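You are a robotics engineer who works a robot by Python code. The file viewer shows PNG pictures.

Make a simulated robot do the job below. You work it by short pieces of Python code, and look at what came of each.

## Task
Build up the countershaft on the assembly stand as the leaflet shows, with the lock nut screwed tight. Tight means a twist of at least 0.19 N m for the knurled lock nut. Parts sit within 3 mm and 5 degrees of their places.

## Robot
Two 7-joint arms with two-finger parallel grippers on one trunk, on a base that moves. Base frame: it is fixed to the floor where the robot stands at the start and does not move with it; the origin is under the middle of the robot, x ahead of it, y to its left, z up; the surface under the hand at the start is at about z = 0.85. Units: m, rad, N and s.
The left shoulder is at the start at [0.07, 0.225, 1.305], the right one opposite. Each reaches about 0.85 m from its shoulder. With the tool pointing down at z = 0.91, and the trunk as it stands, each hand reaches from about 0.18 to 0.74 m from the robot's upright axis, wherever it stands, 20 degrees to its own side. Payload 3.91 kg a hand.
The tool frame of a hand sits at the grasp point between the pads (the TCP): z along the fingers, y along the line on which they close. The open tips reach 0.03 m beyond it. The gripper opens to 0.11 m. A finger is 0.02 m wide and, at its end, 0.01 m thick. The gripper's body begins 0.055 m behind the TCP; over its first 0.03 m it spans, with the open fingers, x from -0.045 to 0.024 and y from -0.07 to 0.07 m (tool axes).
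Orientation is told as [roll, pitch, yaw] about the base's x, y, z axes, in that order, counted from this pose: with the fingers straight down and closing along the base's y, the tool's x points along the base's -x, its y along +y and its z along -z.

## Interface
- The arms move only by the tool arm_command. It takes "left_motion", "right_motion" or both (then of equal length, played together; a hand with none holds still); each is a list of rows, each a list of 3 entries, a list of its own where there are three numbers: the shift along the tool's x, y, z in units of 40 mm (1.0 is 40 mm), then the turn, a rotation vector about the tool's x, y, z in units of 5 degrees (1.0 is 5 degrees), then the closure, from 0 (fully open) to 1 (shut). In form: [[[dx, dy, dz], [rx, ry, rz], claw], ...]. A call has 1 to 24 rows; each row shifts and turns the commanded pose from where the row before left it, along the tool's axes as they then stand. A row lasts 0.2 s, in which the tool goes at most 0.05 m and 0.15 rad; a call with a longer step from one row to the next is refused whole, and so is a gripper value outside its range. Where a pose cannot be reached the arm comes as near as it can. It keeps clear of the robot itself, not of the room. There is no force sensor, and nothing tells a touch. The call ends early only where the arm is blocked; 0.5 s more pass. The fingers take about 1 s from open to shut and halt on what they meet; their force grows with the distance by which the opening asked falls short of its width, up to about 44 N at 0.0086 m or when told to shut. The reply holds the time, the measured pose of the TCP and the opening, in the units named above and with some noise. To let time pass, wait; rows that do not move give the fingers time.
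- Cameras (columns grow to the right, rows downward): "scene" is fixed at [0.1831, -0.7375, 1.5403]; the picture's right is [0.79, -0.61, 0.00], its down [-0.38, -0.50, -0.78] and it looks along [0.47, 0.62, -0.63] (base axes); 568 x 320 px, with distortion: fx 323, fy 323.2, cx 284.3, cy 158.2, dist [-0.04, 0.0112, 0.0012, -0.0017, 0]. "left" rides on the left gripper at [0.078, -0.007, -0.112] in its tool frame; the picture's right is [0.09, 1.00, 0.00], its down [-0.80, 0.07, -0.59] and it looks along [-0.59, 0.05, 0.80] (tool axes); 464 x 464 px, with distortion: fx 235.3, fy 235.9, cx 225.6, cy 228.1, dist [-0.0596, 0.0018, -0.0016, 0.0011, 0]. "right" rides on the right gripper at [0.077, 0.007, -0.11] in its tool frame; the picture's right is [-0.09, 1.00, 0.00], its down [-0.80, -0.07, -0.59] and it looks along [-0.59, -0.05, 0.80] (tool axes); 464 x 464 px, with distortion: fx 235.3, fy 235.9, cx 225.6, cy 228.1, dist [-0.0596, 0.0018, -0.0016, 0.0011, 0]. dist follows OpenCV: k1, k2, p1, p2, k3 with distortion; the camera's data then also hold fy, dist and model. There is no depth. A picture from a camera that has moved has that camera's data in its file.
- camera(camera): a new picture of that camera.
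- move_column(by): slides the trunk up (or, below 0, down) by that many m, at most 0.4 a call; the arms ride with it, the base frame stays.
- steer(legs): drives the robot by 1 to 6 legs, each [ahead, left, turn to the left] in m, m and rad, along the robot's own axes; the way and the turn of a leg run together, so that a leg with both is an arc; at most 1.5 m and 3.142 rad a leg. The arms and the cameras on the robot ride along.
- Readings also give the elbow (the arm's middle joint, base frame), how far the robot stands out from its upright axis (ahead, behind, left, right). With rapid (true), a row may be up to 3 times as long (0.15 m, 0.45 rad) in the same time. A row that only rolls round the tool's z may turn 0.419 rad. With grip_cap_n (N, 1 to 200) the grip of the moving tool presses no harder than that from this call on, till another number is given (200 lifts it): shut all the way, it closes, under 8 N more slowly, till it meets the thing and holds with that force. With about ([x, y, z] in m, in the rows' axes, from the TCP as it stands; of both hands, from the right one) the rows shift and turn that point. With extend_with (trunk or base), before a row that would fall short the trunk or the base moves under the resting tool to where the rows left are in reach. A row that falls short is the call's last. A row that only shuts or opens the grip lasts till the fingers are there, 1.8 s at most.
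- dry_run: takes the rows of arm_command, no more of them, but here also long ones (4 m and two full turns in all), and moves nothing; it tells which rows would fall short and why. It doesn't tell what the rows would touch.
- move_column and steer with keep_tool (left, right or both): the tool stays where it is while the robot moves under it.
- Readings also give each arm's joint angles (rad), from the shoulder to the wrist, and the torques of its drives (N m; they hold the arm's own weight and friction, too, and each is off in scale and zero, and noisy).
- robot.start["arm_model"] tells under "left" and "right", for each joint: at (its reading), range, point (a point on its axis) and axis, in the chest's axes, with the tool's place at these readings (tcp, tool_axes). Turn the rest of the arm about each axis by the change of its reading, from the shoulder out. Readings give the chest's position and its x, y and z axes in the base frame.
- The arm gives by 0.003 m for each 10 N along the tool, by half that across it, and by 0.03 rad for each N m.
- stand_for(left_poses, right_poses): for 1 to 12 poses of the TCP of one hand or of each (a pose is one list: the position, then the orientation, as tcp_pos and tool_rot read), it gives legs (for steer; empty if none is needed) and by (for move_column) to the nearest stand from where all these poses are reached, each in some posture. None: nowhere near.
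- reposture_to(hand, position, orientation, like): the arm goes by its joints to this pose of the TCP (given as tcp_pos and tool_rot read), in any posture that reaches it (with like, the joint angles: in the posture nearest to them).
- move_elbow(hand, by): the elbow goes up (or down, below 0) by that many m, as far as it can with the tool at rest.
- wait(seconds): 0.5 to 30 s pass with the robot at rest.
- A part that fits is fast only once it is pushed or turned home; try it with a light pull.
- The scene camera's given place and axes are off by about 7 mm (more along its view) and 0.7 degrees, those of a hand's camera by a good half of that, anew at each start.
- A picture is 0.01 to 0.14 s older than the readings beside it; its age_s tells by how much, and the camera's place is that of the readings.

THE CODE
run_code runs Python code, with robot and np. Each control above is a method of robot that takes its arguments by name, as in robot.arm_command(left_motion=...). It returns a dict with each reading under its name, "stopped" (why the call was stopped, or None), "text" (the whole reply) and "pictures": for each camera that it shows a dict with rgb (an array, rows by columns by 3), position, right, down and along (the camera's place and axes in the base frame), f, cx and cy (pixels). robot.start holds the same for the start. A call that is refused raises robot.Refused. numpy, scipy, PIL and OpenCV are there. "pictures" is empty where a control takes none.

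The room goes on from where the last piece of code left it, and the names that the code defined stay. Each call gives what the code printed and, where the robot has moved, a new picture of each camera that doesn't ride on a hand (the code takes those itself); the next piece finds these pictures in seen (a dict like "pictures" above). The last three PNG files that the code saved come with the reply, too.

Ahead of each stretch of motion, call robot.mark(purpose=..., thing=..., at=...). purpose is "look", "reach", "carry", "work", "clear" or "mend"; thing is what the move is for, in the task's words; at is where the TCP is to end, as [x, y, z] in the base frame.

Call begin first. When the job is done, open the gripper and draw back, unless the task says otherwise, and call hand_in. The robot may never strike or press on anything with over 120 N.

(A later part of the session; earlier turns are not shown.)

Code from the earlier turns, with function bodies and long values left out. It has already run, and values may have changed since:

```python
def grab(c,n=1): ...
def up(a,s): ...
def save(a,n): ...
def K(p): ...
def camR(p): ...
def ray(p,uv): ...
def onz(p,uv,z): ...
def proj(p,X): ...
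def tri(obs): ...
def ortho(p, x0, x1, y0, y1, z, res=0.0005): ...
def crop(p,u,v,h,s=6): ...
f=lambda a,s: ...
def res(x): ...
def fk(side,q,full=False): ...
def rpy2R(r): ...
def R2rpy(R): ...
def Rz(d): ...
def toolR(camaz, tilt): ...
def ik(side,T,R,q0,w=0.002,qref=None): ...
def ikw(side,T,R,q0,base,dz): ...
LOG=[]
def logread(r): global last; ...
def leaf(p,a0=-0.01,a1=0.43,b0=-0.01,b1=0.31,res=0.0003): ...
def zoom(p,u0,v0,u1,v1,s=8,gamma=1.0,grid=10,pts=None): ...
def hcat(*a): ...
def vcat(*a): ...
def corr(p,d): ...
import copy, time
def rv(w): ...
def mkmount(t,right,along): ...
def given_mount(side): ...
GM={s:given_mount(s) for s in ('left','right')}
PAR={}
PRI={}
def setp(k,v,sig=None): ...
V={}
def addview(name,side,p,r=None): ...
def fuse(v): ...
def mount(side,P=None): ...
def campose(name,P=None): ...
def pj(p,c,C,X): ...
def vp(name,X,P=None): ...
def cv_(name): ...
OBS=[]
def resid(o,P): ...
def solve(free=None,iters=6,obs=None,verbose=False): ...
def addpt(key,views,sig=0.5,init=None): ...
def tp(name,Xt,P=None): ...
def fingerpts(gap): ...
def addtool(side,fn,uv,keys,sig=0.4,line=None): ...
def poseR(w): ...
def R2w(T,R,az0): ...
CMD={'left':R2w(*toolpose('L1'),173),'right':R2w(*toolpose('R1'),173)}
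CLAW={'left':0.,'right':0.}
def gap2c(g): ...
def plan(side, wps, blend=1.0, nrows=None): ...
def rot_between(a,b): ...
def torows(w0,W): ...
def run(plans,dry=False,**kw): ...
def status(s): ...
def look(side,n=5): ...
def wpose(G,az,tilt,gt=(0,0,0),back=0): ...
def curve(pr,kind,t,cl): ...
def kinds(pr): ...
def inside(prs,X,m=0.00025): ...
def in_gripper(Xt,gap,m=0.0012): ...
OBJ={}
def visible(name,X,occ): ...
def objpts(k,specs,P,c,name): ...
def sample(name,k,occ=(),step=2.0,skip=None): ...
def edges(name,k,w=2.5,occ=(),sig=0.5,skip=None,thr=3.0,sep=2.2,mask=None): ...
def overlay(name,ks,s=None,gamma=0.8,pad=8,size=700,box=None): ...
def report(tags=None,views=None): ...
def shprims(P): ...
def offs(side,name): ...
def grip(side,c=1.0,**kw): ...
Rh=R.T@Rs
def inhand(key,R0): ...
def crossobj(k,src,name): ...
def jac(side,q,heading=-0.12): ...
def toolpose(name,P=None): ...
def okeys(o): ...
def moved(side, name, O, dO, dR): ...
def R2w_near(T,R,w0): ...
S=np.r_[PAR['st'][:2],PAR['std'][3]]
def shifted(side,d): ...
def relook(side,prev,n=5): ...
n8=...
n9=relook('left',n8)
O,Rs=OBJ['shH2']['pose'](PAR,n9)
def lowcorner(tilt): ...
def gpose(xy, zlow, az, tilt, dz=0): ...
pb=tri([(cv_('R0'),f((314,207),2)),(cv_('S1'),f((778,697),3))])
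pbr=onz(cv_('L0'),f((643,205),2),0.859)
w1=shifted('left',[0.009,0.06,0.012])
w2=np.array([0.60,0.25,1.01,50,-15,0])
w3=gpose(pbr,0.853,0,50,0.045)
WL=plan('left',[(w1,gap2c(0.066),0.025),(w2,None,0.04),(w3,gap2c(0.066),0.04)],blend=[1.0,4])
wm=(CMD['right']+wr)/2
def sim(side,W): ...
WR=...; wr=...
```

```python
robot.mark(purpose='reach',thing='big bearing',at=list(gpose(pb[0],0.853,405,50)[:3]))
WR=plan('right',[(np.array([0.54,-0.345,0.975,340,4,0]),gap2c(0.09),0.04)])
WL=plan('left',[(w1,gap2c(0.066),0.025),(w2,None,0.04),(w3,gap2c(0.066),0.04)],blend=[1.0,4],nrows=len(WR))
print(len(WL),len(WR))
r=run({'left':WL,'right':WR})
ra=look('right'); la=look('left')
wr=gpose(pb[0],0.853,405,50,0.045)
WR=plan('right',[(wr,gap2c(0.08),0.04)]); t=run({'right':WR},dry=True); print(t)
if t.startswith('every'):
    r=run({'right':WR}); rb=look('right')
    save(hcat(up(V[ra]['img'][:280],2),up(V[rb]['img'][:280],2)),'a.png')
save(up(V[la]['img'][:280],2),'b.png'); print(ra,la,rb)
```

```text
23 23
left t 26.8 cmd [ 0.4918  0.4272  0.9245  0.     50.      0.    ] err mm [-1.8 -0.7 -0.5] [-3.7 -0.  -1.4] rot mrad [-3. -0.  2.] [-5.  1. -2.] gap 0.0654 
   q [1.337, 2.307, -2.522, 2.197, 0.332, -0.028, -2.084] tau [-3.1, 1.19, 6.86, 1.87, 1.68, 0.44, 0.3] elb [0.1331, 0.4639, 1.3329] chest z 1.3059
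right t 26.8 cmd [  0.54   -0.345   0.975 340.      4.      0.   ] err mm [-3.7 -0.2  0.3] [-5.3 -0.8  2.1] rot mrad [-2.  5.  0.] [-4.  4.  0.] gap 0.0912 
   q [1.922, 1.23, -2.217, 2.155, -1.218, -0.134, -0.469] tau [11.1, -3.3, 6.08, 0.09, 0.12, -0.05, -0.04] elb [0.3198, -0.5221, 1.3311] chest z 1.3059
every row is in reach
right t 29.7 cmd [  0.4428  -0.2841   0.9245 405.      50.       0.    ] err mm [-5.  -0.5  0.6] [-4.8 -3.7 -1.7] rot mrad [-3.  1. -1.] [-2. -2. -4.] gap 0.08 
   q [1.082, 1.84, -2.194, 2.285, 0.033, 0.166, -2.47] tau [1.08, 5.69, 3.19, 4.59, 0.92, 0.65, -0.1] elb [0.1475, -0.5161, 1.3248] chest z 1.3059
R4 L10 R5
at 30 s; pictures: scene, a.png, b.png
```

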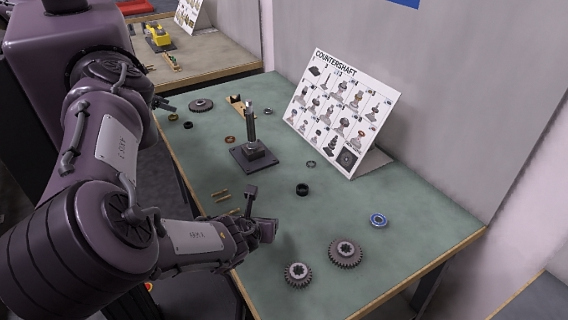

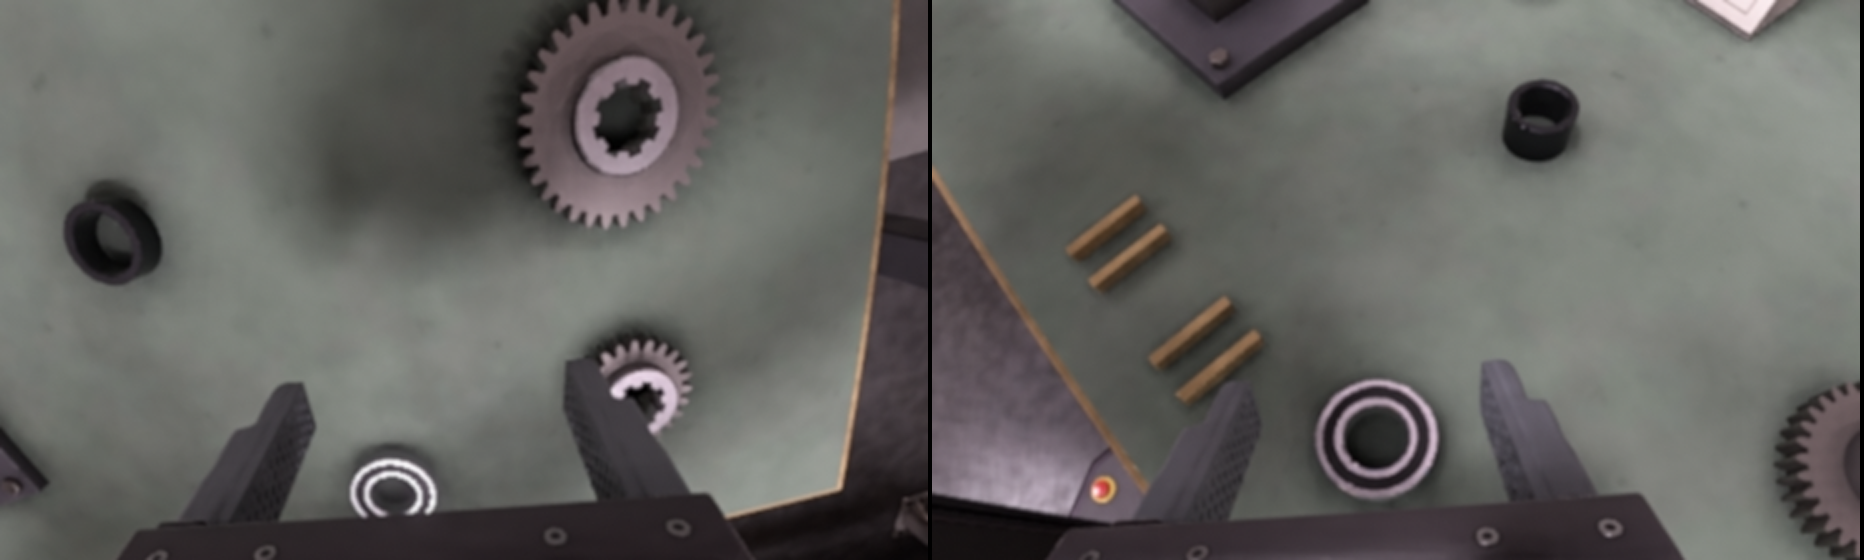

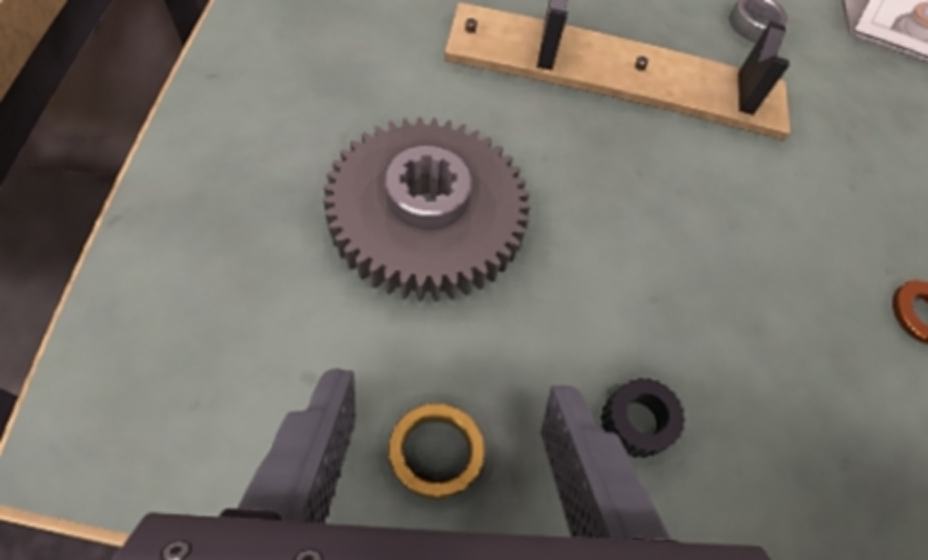

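```python
def resync(side,k=1.0):
    l=[x for x in LOG if x[0]==side][-1]; t,M=GM[side]; R=poseR(CMD[side]); CMD[side][:3]+=k*(0.5*(l[1]+l[3]-R@t)-CMD[side][:3])
resync('left');resync('right')
PR={}
def ringprims(k): return lambda P:[('cyl',P['d_'+k][0],0,P['d_'+k][2],P['d_'+k][1])]
def brgprims(k): return lambda P:[('cyl',P['d_'+k][0],0,P['d_'+k][2],P['d_'+k][3],['cot','cob','cit','s']),('cyl',P['d_'+k][4],0,P['d_'+k][2],P['d_'+k][1],['cot','cit','cib']),('cyl',P['d_'+k][0]-.001,0,P['d_'+k][2]-.0005,P['d_'+k][1]+.001,[])]
def gearprims(k): return lambda P:[('cyl',P['d_'+k][0],P['d_'+k][3],P['d_'+k][2],0),('cyl',P['d_'+k][1],0,P['d_'+k][3],0,[])]
def newpart(k,xy,dims,prims):
    setp('x_'+k,xy[:2]); setp('d_'+k,dims,.003); PR[k]=prims(k)
    OBJ[k]=dict(pose=lambda P,v,k=k:(np.r_[P['x_'+k],P['tz']],np.eye(3)),prims=PR[k],keys=['x_'+k,'d_'+k,'tz'])
newpart('brg1',pb[0],[.0275,.015,.013,.0238,.0187],brgprims)
newpart('brass',pbr,[.020,.0155,.008],ringprims)
newpart('black',tri([(cv_('R0'),f((408,408),2)),(cv_('R1'),f((447,216),2)),(cv_(ra),f((103,240),2))])[0],[.0175,.0142,.021],ringprims)
newpart('nut',onz(cv_('L0'),f((513,222),2),.866),[.017,.0085,.015],ringprims)
newpart('steel',PAR['p_ring'],[.018,.0142,.009],ringprims)
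newpart('copper',PAR['p_cop'],[.019,.0105,.003],ringprims)
newpart('washer',PAR['p_wash'],[.015,.0095,.003],ringprims)
newpart('brg2',PAR['p_blue'],[.021,.010,.012,.018,.0135],brgprims)
newpart('g1',PAR['big'],[.020,.046,.023,.012],gearprims)
newpart('g2',PAR['p_mid'],[.020,.036,.023,.014],gearprims)
newpart('g3',tri([(cv_('R0'),f((132,241),2)),(cv_('S1'),f((896,808),3))])[0],[.020,.027,.025,.016],gearprims)
for v in (ra,rb,la): PRI['v_'+v]=(np.zeros(6),np.array([.001]*3+[.0025]*3))
addpt('p_brg',{'R0':f((314,207),2),'S1':f((778,697),3),ra:f((393,494),2),rb:f((1377-932,438),2)},0.5)
addpt('p_blk',{'R0':f((408,408),2),'R1':f((447,216),2),ra:f((102,240),2),rb:f((1542-932,106),2)},0.8)
addpt('p_mid',{ra:f((627,115),2)},0.6); addpt('pA',{rb:f((1224-932,86),2)},0.8); addpt('lbr',{rb:f((1748-932,33),2)},0.8)
addpt('p_brs',{'L0':f((643,205),2),'S1':f((519,349),3),la:f((437,450),2)},0.5)
addpt('w1',{la:f((790,133),2)},0.6);addpt('w2',{la:f((444,56),2)},0.6)
addpt('p_big',{'L0':f((617,369),2),'L2':(72.8,62.8),la:f((429,178),2)},0.5)
OBS[:]=[o for o in OBS if o['tag']!='bighub']
sd=solve(iters=6)
for k in ['p_brg','p_blk','p_mid','p_brs','p_big','dq_left','dq_right','m_right','v_'+ra,'v_'+rb,'v_'+la]: print(k,PAR[k],sd[k])
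for k,p in dict(brg1='p_brg',black='p_blk',g2='p_mid',brass='p_brs',g1='p_big',steel='p_ring',copper='p_cop',washer='p_wash',brg2='p_blue').items(): PAR['x_'+k][:]=PAR[p][:2]
save(vcat(hcat(overlay(rb,['brg1'],size=450),overlay(rb,['black'],size=450,gamma=.5),overlay(ra,['black'],size=450,gamma=.5),overlay(ra,['g2'],size=450)),hcat(overlay(la,['brass'],size=450),overlay(la,['nut'],size=450,gamma=.5),overlay(la,['g1'],size=450),overlay('R0',['g3'],size=450))),'a.png')
```

```text
p_brg [ 0.453  -0.2719  0.8626] [0.001  0.001  0.0015]
p_blk [ 0.6443 -0.2208  0.8698] [0.0012 0.0012 0.0016]
p_mid [ 0.5867 -0.4517  0.8759] [0.0012 0.0015 0.0021]
p_brs [0.5083 0.4294 0.8562] [0.001  0.001  0.0024]
p_big [0.6388 0.4407 0.8729] [0.001  0.001  0.0011]
dq_left [ 0.0009 -0.0013  0.0022 -0.0027 -0.0017  0.0036 -0.0021] [0.0018 0.0024 0.002  0.0019 0.0024 0.0019 0.0024]
dq_right [ 0.0041  0.001  -0.0031  0.0048  0.0015 -0.0044  0.0018] [0.0024 0.0031 0.0031 0.0022 0.0029 0.0025 0.0033]
m_right [ 0.003   0.0073 -0.0107 -0.0064  0.0017 -0.0002] [0.0004 0.0004 0.0005 0.0018 0.0021 0.0023]
v_R4 [ 0.0003  0.0006  0.      0.0007 -0.0003  0.0008] [0.0008 0.0008 0.0008 0.0024 0.0024 0.0022]
v_R5 [ 0.0004 -0.0005  0.0005  0.     -0.0009 -0.001 ] [0.0008 0.0008 0.0009 0.0024 0.0023 0.0022]
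v_L10 [-0.0002 -0.0001 -0.0002  0.0004 -0.0002  0.0003] [0.0008 0.0009 0.0009 0.0024 0.0024 0.0022]
at 30 s; pictures: a.png
```

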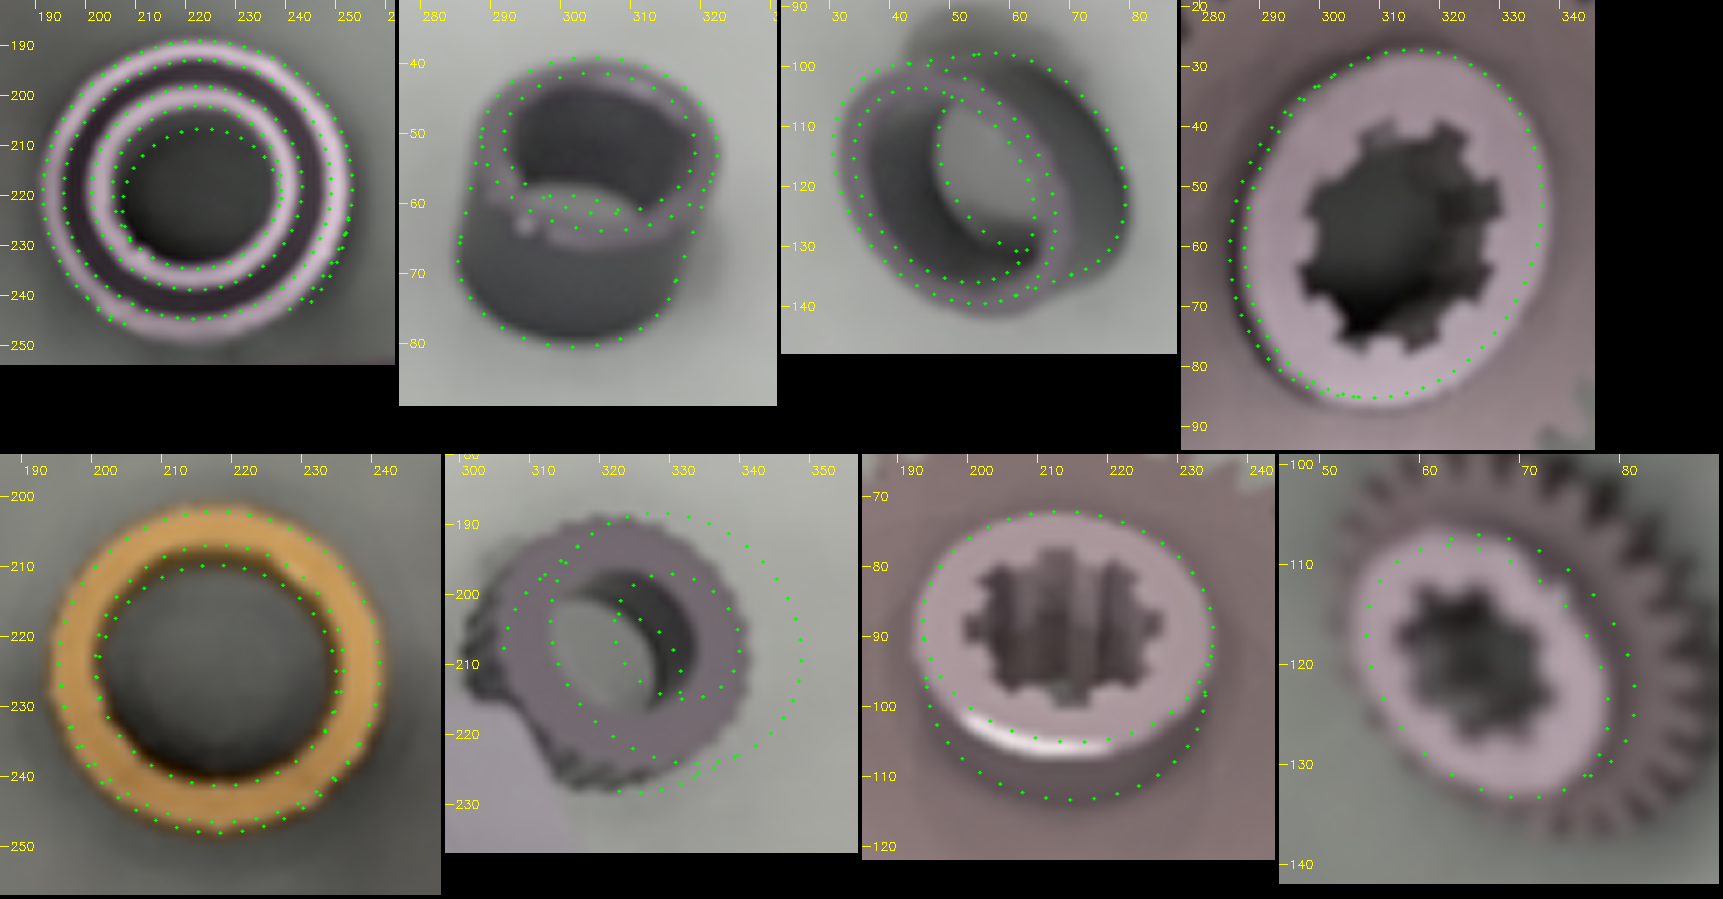

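```python
addpt('p_nut',{'L0':f((514,222),2),la:(323.3,207),'S1':f((565,371),3)},0.5); solve(free=['p_nut']); print(PAR['p_nut']); PAR['x_nut'][:]=PAR['p_nut'][:2]
PAR['tz'][:]=0.8505; PAR['d_black'][:]=[.0183,.0143,.0195]; PAR['d_brass'][2]=.007
SEE={'brg1':['R0',ra,rb],'black':['R0','R1',ra,rb],'brass':['L0',la],'nut':['L0',la],'steel':['L0','L1'],'copper':['L0','R0','R1'],'washer':['L0','L1','R0','R1'],'brg2':['R1'],'g1':['L0','L1','L2',la],'g2':['R0','R1',ra],'g3':['R0','R1',ra]}
t0=time.time()
for w_ in (2.5,1.8,1.5):
    for k,vs in SEE.items():
        for v in vs: edges(v,k,w_,sig=0.7,sep=1.6)
    if w_==2.5: OBS[:]=[o for o in OBS if not(o['tag'].startswith('pt_p_') and o['view'] in sum(SEE.values(),[]) and o['tag'] not in('pt_p_blue','pt_p_wash'))]
    sd=solve(iters=3)
print(time.time()-t0); report(tags=list(SEE))
for k in SEE: print(k,PAR['x_'+k],PAR['d_'+k]*1e3,np.round(sd['d_'+k]*1e3,1))
for k in ['tz','st','std','dq_left','dq_right','m_left','m_right','v_'+ra,'v_'+rb,'v_'+la]: print(k,PAR[k],sd[k])
save(vcat(hcat(overlay(rb,['brg1'],size=450),overlay(rb,['black'],size=450,gamma=.5),overlay(ra,['brg1'],size=450),overlay(ra,['g2'],size=450)),hcat(overlay(la,['brass'],size=450),overlay(la,['nut'],size=450,gamma=.5),overlay(la,['g1'],size=450),overlay(ra,['g3'],size=450))),'a.png')
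```

```text
[0.5307 0.3325 0.8584]
10.343172073364258
  R0 brg1 147 mad 0.21 out 0.05;  R4 brg1 94 mad 0.15 out 0.01;  R5 brg1 265 mad 0.15 out 0.00;  R0 black 50 mad 0.25 out 0.00;  R1 black 44 mad 0.27 out 0.02;  R4 black 137 mad 0.21 out 0.01;  R5 black 107 mad 0.18 out 0.01;  L0 brass 77 mad 0.12 out 0.00;  L10 brass 119 mad 0.14 out 0.01;  L0 nut 40 mad 0.13 out 0.03;  L10 nut 88 mad 0.12 out 0.01;  L0 steel 15 mad 0.09 out 0.00;  L1 steel 55 mad 0.11 out 0.04;  L0 copper 20 mad 0.10 out 0.00;  R0 copper 19 mad 0.07 out 0.00;  R1 copper 13 mad 0.08 out 0.00;  L1 washer 1 mad 0.00 out 0.00;  R1 brg2 68 mad 0.28 out 0.13;  L0 g1 38 mad 0.16 out 0.00;  L1 g1 37 mad 0.14 out 0.00;  L2 g1 89 mad 0.26 out 0.02;  L10 g1 78 mad 0.24 out 0.09;  R0 g2 41 mad 0.23 out 0.00;  R1 g2 50 mad 0.18 out 0.00;  R4 g2 97 mad 0.20 out 0.00;  R0 g3 50 mad 0.09 out 0.00;  R1 g3 33 mad 0.21 out 0.09;  R4 g3 35 mad 0.24 out 0.00;
brg1 [ 0.4537 -0.272 ] [27.2902 14.9119 10.8904 23.7296 18.8225] [0.1 0.1 0.3 0.1 0.1]
black [ 0.6457 -0.2204] [18.6992 14.2862 18.3379] [0.1 0.1 0.2]
brass [0.5081 0.429 ] [20.5782 15.3185  9.4242] [0.1 0.1 0.5]
nut [0.5307 0.3331] [17.5726  9.9156 11.9411] [0.1 0.1 0.4]
steel [0.8351 0.2227] [18.7477 14.0895  9.9507] [0.2 0.3 1. ]
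copper [0.6118 0.1507] [19.9208 10.0714  2.6836] [0.5 0.5 1.2]
washer [ 0.749  -0.1406] [15.   9.5  3. ] [3. 3. 3.]
brg2 [ 0.7288 -0.4369] [21.4078 12.8966 12.6212 17.2333 13.5   ] [0.3 1.1 1.1 0.3 3. ]
g1 [0.6381 0.4413] [20.3319 46.     23.8243 12.3222] [0.1 3.  0.6 0.6]
g2 [ 0.5877 -0.4538] [20.7658 36.     22.4132 11.6656] [0.1 3.  0.7 0.8]
g3 [ 0.4585 -0.4264] [20.6862 27.     23.9706 12.5237] [0.2 3.  0.6 0.8]
tz [0.8507] [0.0009]
st [ 0.6232  0.0123 -0.1301] [0.0006 0.0008 0.0023]
std [0.06   0.8622 0.0301 0.8916 0.0133] [0.003  0.0008 0.0001 0.0008 0.    ]
dq_left [ 0.0032  0.0014  0.0012  0.0002 -0.0031  0.0018 -0.0016] [0.0016 0.0023 0.0019 0.0017 0.0021 0.0017 0.0024]
dq_right [ 0.0024 -0.0022  0.0004  0.0014 -0.0005 -0.0039  0.002 ] [0.0021 0.0029 0.0028 0.002  0.0026 0.002  0.0032]
m_left [ 0.0012 -0.0008 -0.0016 -0.0081  0.0087  0.0009] [0.0003 0.0003 0.0004 0.0012 0.0013 0.0021]
m_right [ 0.0031  0.0075 -0.0112 -0.0054  0.0031  0.0003] [0.0004 0.0003 0.0005 0.0015 0.0016 0.0023]
v_R4 [ 0.0008 -0.     -0.0003  0.0003 -0.0014  0.0002] [0.0007 0.0007 0.0005 0.0023 0.0022 0.0012]
v_R5 [ 0.0008 -0.0009  0.0002  0.0002 -0.0015  0.0015] [0.0006 0.0008 0.0008 0.0023 0.0021 0.0019]
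v_L10 [-0.0002  0.0001  0.0003 -0.0005  0.0011  0.0024] [0.0007 0.0008 0.0007 0.0023 0.0023 0.002 ]
at 30 s; pictures: a.png
```

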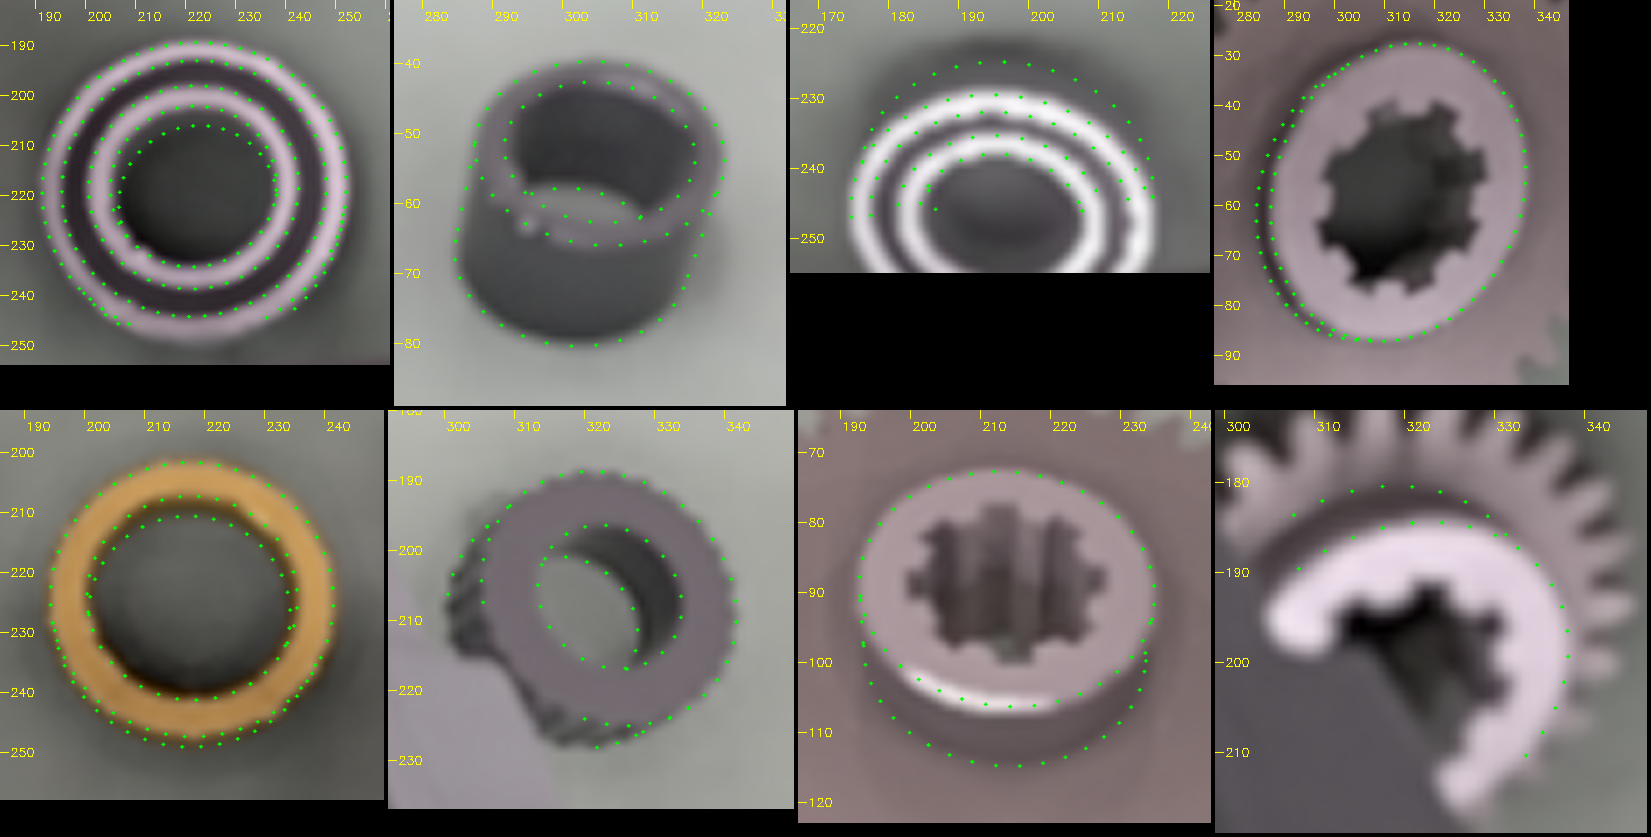

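```python
def aim(side,name,w):
    T,R=toolpose(name); c=V[name].get('cmd',CMD[side]); dR=poseR(c)@R.T
    return R2w_near(np.array(w[:3])+c[:3]-T,dR@poseR(w),np.array(w))
_look=look
def look(side,n=5):
    nm=_look(side,n); V[nm]['cmd']=CMD[side].copy(); PRI['v_'+nm]=(np.zeros(6),np.array([.001]*3+[.0025]*3)); return nm
V[la]['cmd']=CMD['left'].copy(); V[rb]['cmd']=CMD['right'].copy()
def fit(nm,ks,ws=(3,2,1.5),free=None,occ=(),sig=0.7,sep=1.6,skip=None):
    for w_ in ws:
        for k in ks: edges(nm,k,w_,occ=list(ks)+list(occ),sig=sig,sep=sep,skip=skip)
        sd=solve(free=free if free is not None else ['v_'+nm],iters=3)
    report(views=[nm]); return sd
w=aim('right',rb,gpose(PAR['x_brg1'],PAR['tz'][0]+.0025,405,50)); print(w-CMD['right'])
r=run({'right':plan('right',[(w,gap2c(0.07),0.018)])})
rc=relook('right',rb); fit(rc,['brg1'],ws=(4,2,1.5))
T,R=toolpose(rc); print('corner',T+R@lowcorner(50)-np.r_[PAR['x_brg1'],PAR['tz']])
save(overlay(rc,['brg1'],box=(140,130,320,260),s=7),'a.png')
```

```text
[ 0.0018  0.0026 -0.0448 -0.1498 -0.0083  0.3144]
right t 31.6 cmd [  0.4397  -0.2836   0.8792 404.8502  49.9917   0.3144] err mm [1.3 2.8 2.6] [0.7 0.6 1.6] rot mrad [-2.  2. -4.] [ 0. -1. -3.] gap 0.0702 
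   q [1.004, 1.642, -2.253, 2.152, 0.22, 0.15, -2.449] tau [2.71, 6.28, 2.16, 4.21, 1.01, 0.55, -0.04] elb [0.1934, -0.5286, 1.2998] chest z 1.3062
  R6 brg1 363 mad 0.25 out 0.02;
corner [0.     0.0018 0.0032]
at 32 s; pictures: scene, a.png
```

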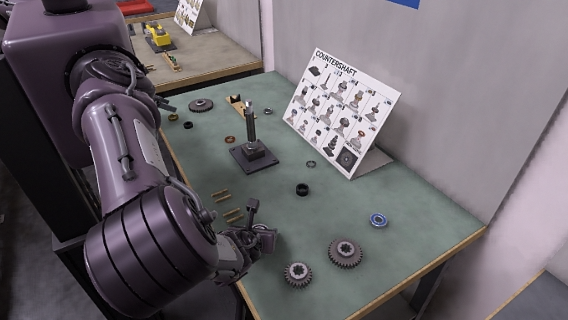

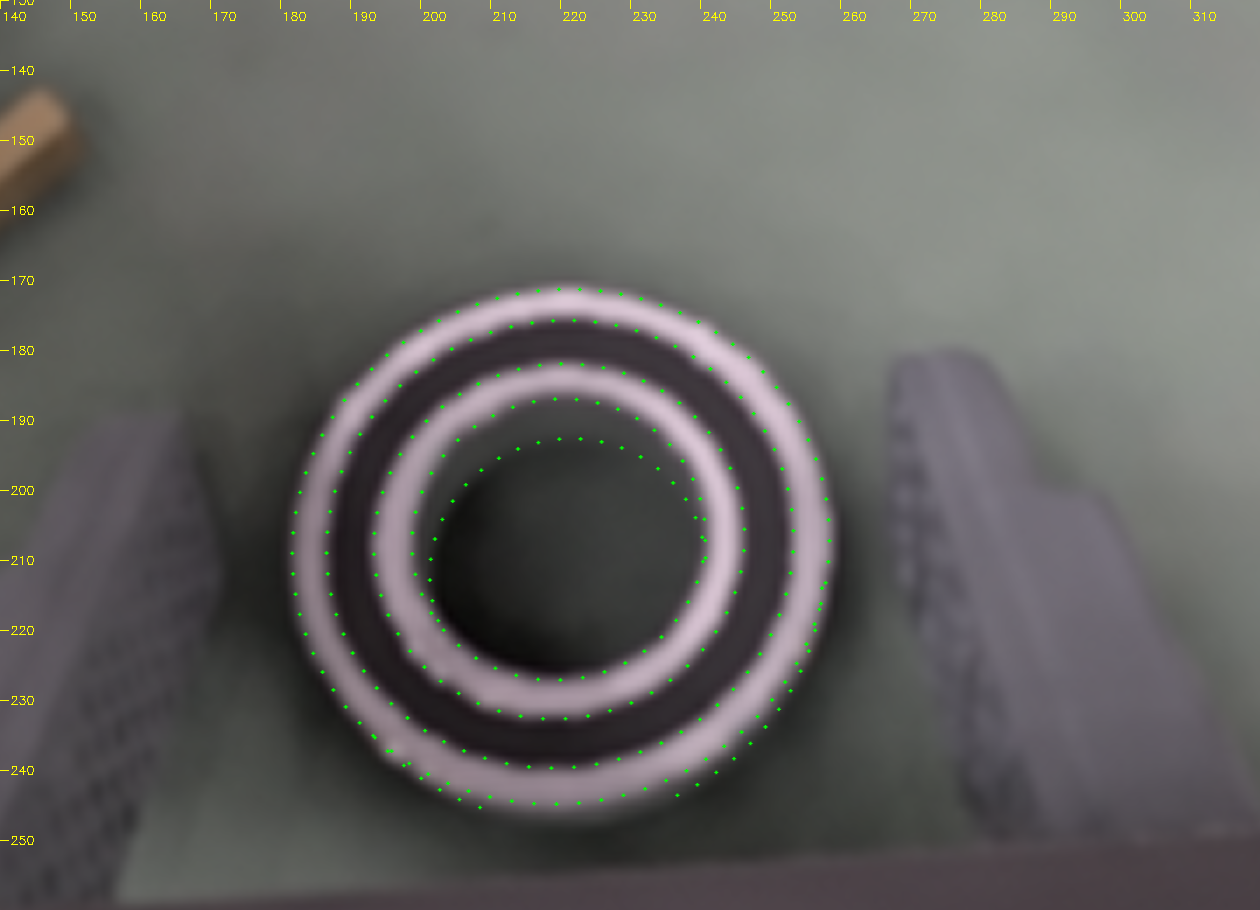

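```python
def hold(k,side,name):
    # part k, as it lies on the bench in view name, is now taken to ride with the tool
    T,R=toolpose(name); O,Rp=OBJ[k]['pose'](PAR,name); o=R.T@(O-T); o[1]=0
    setp('h_'+k,np.r_[o,0,0,0],[.0015,.0004,.0015,.006,.015,.05]); OBJ['H'+k]=dict(pose=inhand('h_'+k,R.T@Rp),prims=PR[k],keys=['h_'+k,'d_'+k])
def heldpose(k,R=None):
    o=PAR['h_'+k][:3]; nm=[n for n in V if V[n]['side']!='scene'][-1]; T,Rt=toolpose(nm); O,Rp=OBJ['H'+k]['pose'](PAR,nm); return o.copy(),Rt.T@Rp
r=run({'right':np.array([np.r_[shifted('right',[0,-0.0012,-0.0007]),CLAW['right']],np.r_[shifted('right',[0,-0.0012,-0.0007]),1.0]])})
rd=relook('right',rc); hold('brg1','right',rd); fit(rd,['Hbrg1'],ws=(4,2,1.5),free=['h_brg1'])
o,Rp=heldpose('brg1'); print(o,toolpose(rd)[1]@Rp[:,2])
# the standing shaft
setp('shS',[0,0,0,0,0,0],[.0005,.0005,.0005,.015,.015,.02])
OBJ['shS']=dict(pose=lambda P,v:(np.r_[P['st'][:2],P['std'][1]]+P['shS'][:3],rv(P['shS'][3:])@rv([0,0,P['st'][2]])),prims=shprims,keys=['shS','sh','st','std'])
def shaxis(s):
    O,R=OBJ['shS']['pose'](PAR,0); return O+R[:,2]*s
top=shaxis(PAR['sh'][10]); print(top)
wt=wpose(top+[0,0,.010],405,50,o); wt[:3]+=CMD['right'][:3]-toolpose(rd)[0]
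w1=shifted('right',[0.004,0.004,0.035]); w2=wt.copy(); w2[:3]+=[-0.045,-0.075,0.018]; w3=wt.copy(); w3[2]+=0.012
W=plan('right',[(w1,1,0.025),(w2,1,0.04),(w3,1,0.03),(wt,1,0.015)],blend=[1,1.5,0.6]); print(len(W),run({'right':W},dry=True))
print(np.array([(x[:3]+poseR(x)@o)-top for x in W])[-7:])
save(overlay(rd,['Hbrg1'],box=(140,130,320,260),s=6),'a.png')
```

```text
right t 32.8 cmd [  0.4397  -0.2848   0.8785 404.8502  49.9917   0.3144] err mm [0.5 2.8 3. ] [ 0.4 -2.1  0.8] rot mrad [-1.  2. -1.] [-1. -2. -3.] gap 0.0537 
   q [1.005, 1.646, -2.248, 2.149, 0.213, 0.155, -2.445] tau [2.45, 6.14, 2.2, 3.45, 1.06, 0.51, -0.02] elb [0.1948, -0.5301, 1.3022] chest z 1.3062
  R7 Hbrg1 342 mad 0.24 out 0.01;
[-0.0121 -0.0001  0.0322] [-0.0076  0.0036  1.    ]
[0.6232 0.0123 1.0694]
14 right hand would fall short: row 6, 7, 8, 9, 10 (row 6: joint 4 at its end (1 is at the shoulder); short by 0.039 m and 0.0 rad; another posture of the arm reaches the last pose; with extend_with the robot looks for a place from which the rows are in reach)
[[-0.0761 -0.1252 -0.0249]
 [-0.061  -0.0995  0.0002]
 [-0.045  -0.0726  0.0174]
 [-0.0289 -0.0456  0.024 ]
 [-0.0136 -0.0201  0.0225]
 [-0.0017 -0.0003  0.0163]
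 [-0.0016 -0.0001  0.0089]]
at 33 s; pictures: scene, a.png
```

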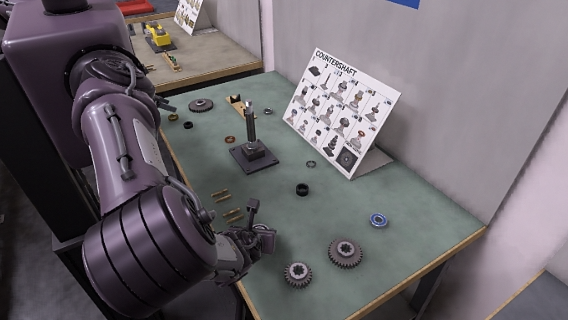

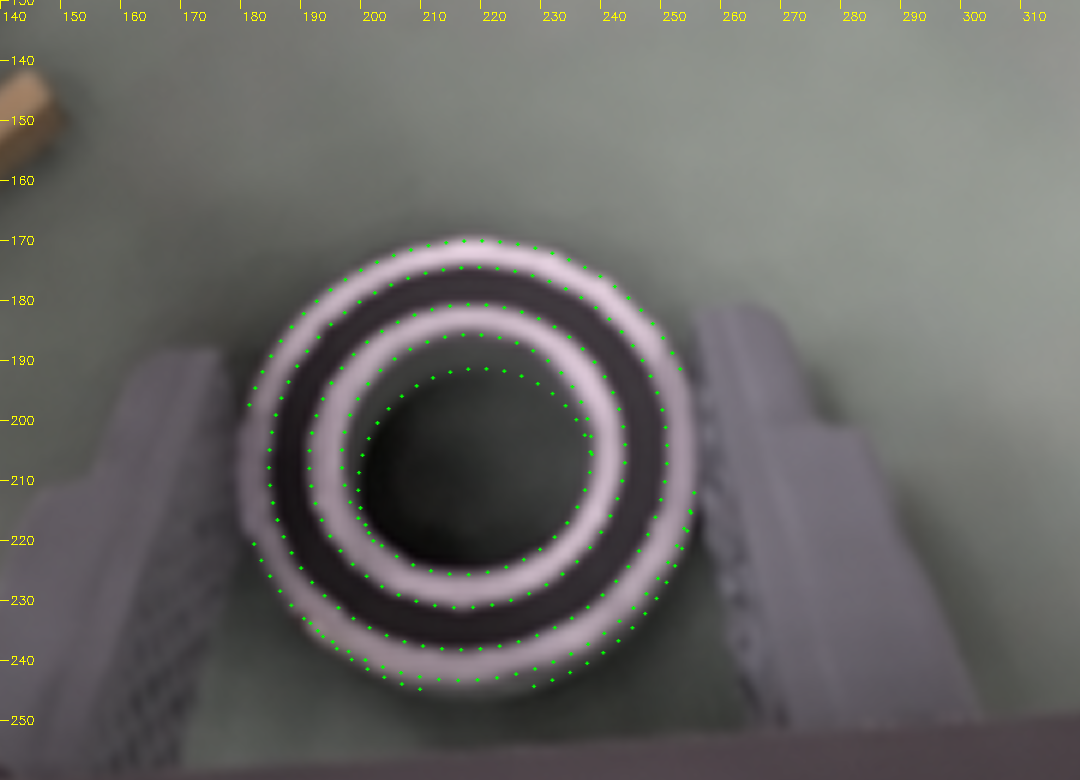

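```python
def carry_plan(side,wt,via,lift=0.035,c=1):
    w1=shifted(side,[0.004,0,lift]); w3=wt.copy(); w3[2]+=0.012
    return plan(side,[(w1,c,0.025)]+[(np.array(v,float),c,0.04) for v in via]+[(w3,c,0.03),(wt,c,0.015)],blend=[1]+[2]*len(via)+[0.6])
for az in (415,425):
    wt=wpose(top+[0,0,.010],az,50,o); wt[:3]+=CMD['right'][:3]-toolpose(rd)[0]
    w2=wt.copy(); w2[:3]+=[-0.005,-0.085,0.016]
    W=carry_plan('right',wt,[[0.59,-0.22,1.0,(az+405)/2+5,50,0],w2]); print(az,len(W),run({'right':W},dry=True))
    print(np.round(sim('right',W)[::3],2))
    print(np.array([(x[:3]+poseR(x)@o)-top for x in W])[-7:])
```

```text
415 15 every row is in reach
[[ 0.57  1.67 -1.81  2.18  0.23  0.16 -2.42  0.    0.2  -0.53  1.31]
 [ 0.31  1.68 -1.2   2.27 -0.06  0.1  -2.25  0.    0.21 -0.53  1.32]
 [ 0.52  1.43 -0.93  2.26 -0.52  0.01 -2.04  0.    0.25 -0.53  1.26]
 [ 0.85  1.14 -0.94  2.34 -0.85 -0.18 -1.72  0.    0.32 -0.51  1.22]
 [ 1.21  0.83 -1.24  2.29 -0.9  -0.35 -1.45  0.    0.42 -0.46  1.24]]
[[-0.0137 -0.1407 -0.027 ]
 [-0.0103 -0.112  -0.0035]
 [-0.0072 -0.0823  0.0141]
 [-0.0047 -0.0521  0.0226]
 [-0.0029 -0.0228  0.022 ]
 [-0.0016 -0.0003  0.0162]
 [-0.0016 -0.0001  0.0089]]
425 15 every row is in reach
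[[ 0.57  1.67 -1.81  2.18  0.23  0.16 -2.42  0.    0.2  -0.53  1.31]
 [ 0.33  1.67 -1.19  2.26 -0.1   0.13 -2.26  0.    0.21 -0.53  1.32]
 [ 0.57  1.4  -0.94  2.22 -0.59  0.1  -2.11  0.    0.25 -0.53  1.26]
 [ 0.94  1.14 -1.01  2.27 -0.85 -0.   -1.84  0.    0.33 -0.51  1.23]
 [ 1.25  0.86 -1.27  2.22 -0.86 -0.15 -1.62  0.    0.42 -0.47  1.24]]
[[-0.0142 -0.1405 -0.0271]
 [-0.0106 -0.1119 -0.0035]
 [-0.0073 -0.0822  0.014 ]
 [-0.0047 -0.052   0.0227]
 [-0.0029 -0.0228  0.022 ]
 [-0.0016 -0.0003  0.0162]
 [-0.0016 -0.0001  0.0089]]
at 33 s; pictures: scene
```

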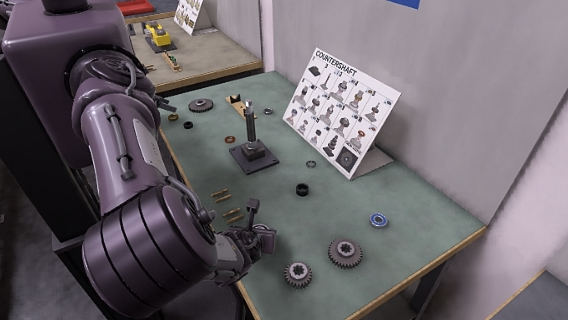

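```python
robot.mark(purpose='carry',thing='big bearing',at=list(wpose(shaxis(PAR['sh'][2]),425,50,o)[:3]))
r=run({'right':W})
re=look('right')
save(hcat(up(V[re]['img'][:280],2),overlay(re,['Hbrg1','shS','stand'],box=(160,140,280,260),s=7)),'a.png')
```

```text
right t 36.3 cmd [  0.6146  -0.0032   1.1082 425.      50.       0.    ] err mm [ 0.5  1.1 -1.6] [ 0.5 -2.9 -1.7] rot mrad [ 1.  1. -1.] [ 2. -1. -4.] gap 0.0537 
   q [1.443, 0.798, -1.538, 2.199, -0.695, -0.183, -1.559] tau [14.59, -0.21, 8.18, 0.96, 1.83, 0.05, -0.06] elb [0.4363, -0.4587, 1.2775] chest z 1.3066
at 36 s; pictures: scene, a.png
```

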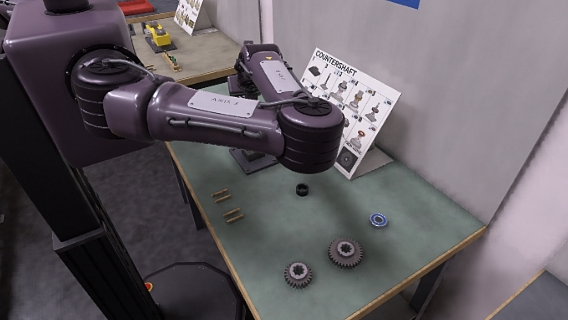

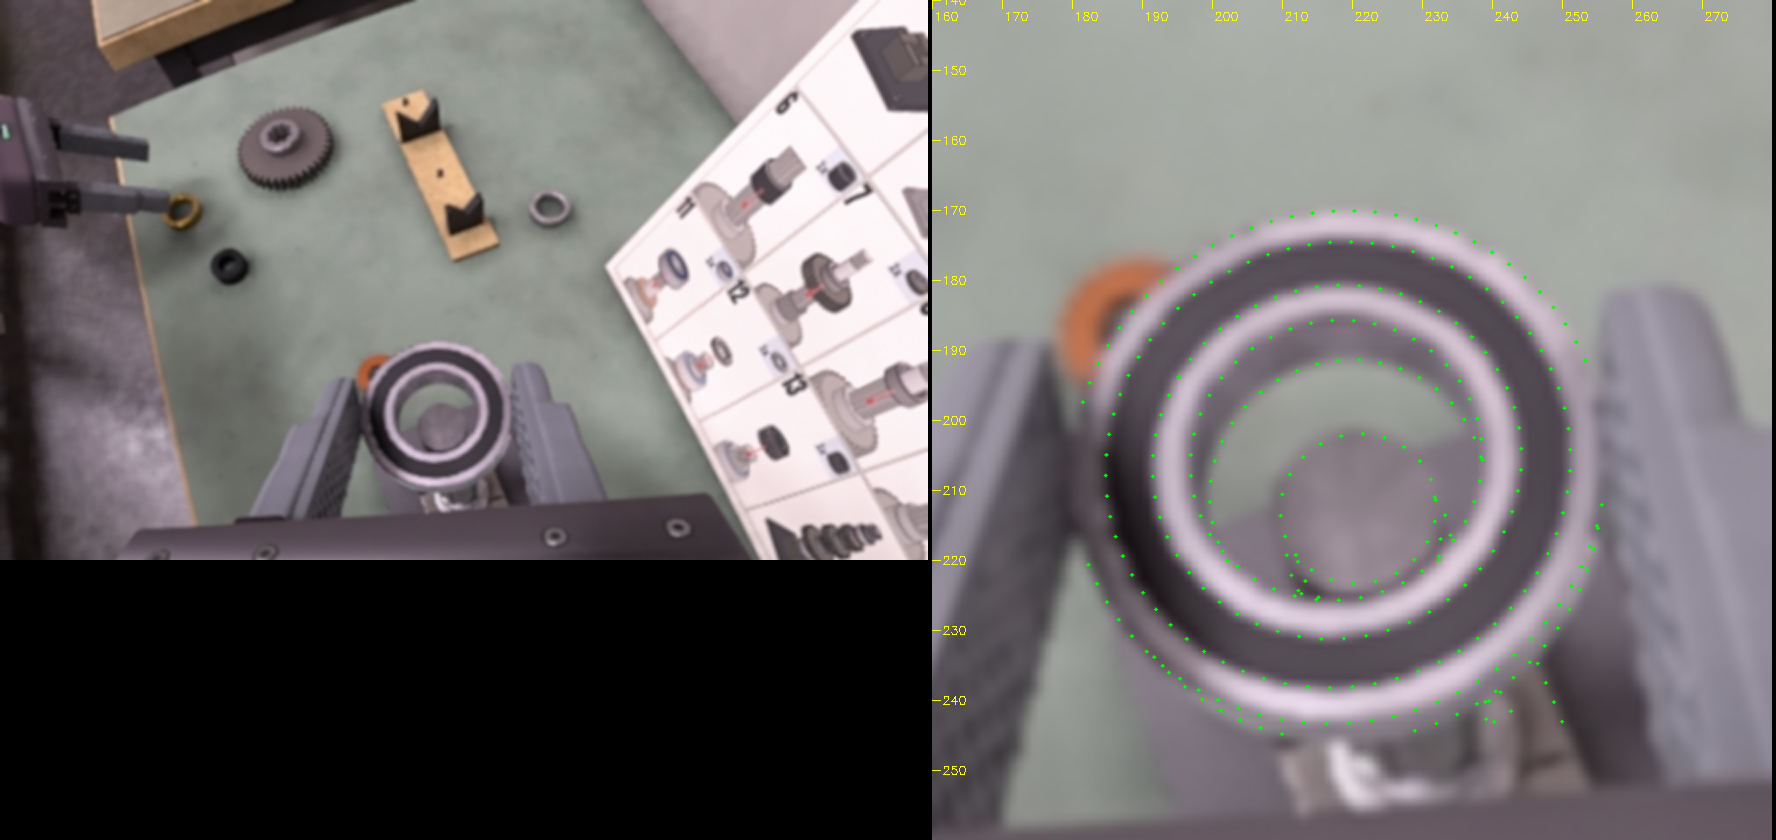

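```python
shskip=lambda i,kd:(i==3) or (i==5 and kd=='cob')
def fitshaft(nm,H,ws=(2.5,1.5),lm=(),extra=(),held=True,occ=()):
    for w_ in ws:
        if H and held: edges(nm,H,w_,occ=['shS'],sig=0.7,sep=1.6)
        edges(nm,'shS',w_,occ=([H] if H else [])+list(occ),sig=0.6,sep=1.6,skip=shskip); edges(nm,'stand',w_,occ=([H] if H else [])+['shS']+list(occ),sig=0.7,sep=1.6)
        for k in lm: edges(nm,k,w_,occ=([H] if H else [])+['shS']+list(occ),sig=0.8,sep=1.6)
        solve(free=['v_'+nm,'shS']+list(extra),iters=3)
    report(views=[nm])
def rel(H,nm):
    O,R=OBJ[H]['pose'](PAR,nm); Os,Rs=OBJ['shS']['pose'](PAR,0); s=(O-Os)@Rs[:,2]; d=O-Os-Rs[:,2]*s
    print(H,nm,'height on shaft %.1f'%(s*1e3),'off mm',np.round(d[:2]*1e3,2),'axis',np.round(R[:2,2],3),'shaft axis',np.round(Rs[:2,2],3)); return O,R,s,d
def toshaft(side,H,nm,s,level=1.0,spin=0.0):
    O,R=OBJ[H]['pose'](PAR,nm); Os,Rs=OBJ['shS']['pose'](PAR,0); dR=rv(Rs[:,2]*np.radians(spin))@rv(np.cross(R[:,2],Rs[:,2])*level)
    T,Rt=toolpose(nm); c=V[nm]['cmd']; Tn=shaxis(s)+dR@(T-O); return R2w_near(c[:3]+Tn-T,dR@poseR(c),c+[0,0,0,spin,0,0])
addpt('w1',{re:f((455,261),2)},0.7);addpt('w3',{re:f((500,244),2)},0.7);addpt('w2',{re:f((381,104),2)},0.7);addpt('lbl',{re:f((605,267),2)},0.7)
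fitshaft(re,'Hbrg1',lm=['nut','steel','g1'],extra=['h_brg1']); rel('Hbrg1',re); print(PAR['shS'],PAR['v_'+re])
wa=toshaft('right','Hbrg1',re,PAR['sh'][10]); wb=toshaft('right','Hbrg1',re,PAR['sh'][6]+0.004)
r=run({'right':plan('right',[(wa,1,0.012),(wb,1,0.014)])})
rf=relook('right',re); fitshaft(rf,'Hbrg1',ws=(3,2,1.5),lm=['nut','steel','g1']); rel('Hbrg1',rf); print(PAR['shS'],PAR['v_'+rf])
save(hcat(up(V[rf]['img'][:280],2),overlay(rf,['Hbrg1','shS','stand'],box=(160,140,280,260),s=7)),'a.png')
```

```text
R8 Hbrg1 361 mad 0.48 out 0.08;  R8 shS 33 mad 0.63 out 0.18;  R8 stand 5 mad 0.11 out 0.00;  R8 nut 44 mad 0.36 out 0.00;  R8 steel 60 mad 0.27 out 0.03;  R8 g1 32 mad 0.38 out 0.00;
Hbrg1 R8 height on shaft 215.0 off mm [-1.03 -0.12] axis [-0.008  0.006] shaft axis [ 0.002 -0.004]
[-0.0003  0.0001  0.0004  0.0038  0.0015  0.0001] [-0.     -0.0006 -0.0003 -0.0001  0.0016  0.0026]
right t 38.3 cmd [  0.6158  -0.0032   1.0645 424.1402  50.299    1.1214] err mm [2.2 1.5 1.7] [ 2.8 -0.5  1.9] rot mrad [-6. -1. -1.] [-4. -3. -2.] gap 0.0537 
   q [1.353, 0.792, -1.592, 2.149, -0.609, -0.213, -1.677] tau [14.07, 0.8, 7.93, 2.03, 1.93, 0.21, -0.1] elb [0.4347, -0.4565, 1.2564] chest z 1.3066
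  R9 Hbrg1 327 mad 0.46 out 0.06;  R9 shS 43 mad 0.40 out 0.21;  R9 stand 8 mad 0.05 out 0.00;  R9 nut 48 mad 0.24 out 0.00;  R9 steel 64 mad 0.29 out 0.03;  R9 g1 36 mad 0.42 out 0.00;
Hbrg1 R9 height on shaft 174.9 off mm [2.04 0.92] axis [0.002 0.006] shaft axis [ 0.002 -0.006]
[-0.0004  0.0002  0.0008  0.0056  0.0018  0.0001] [-0.0001 -0.0006  0.0003 -0.0033  0.0031  0.0023]
at 38 s; pictures: scene, a.png
```

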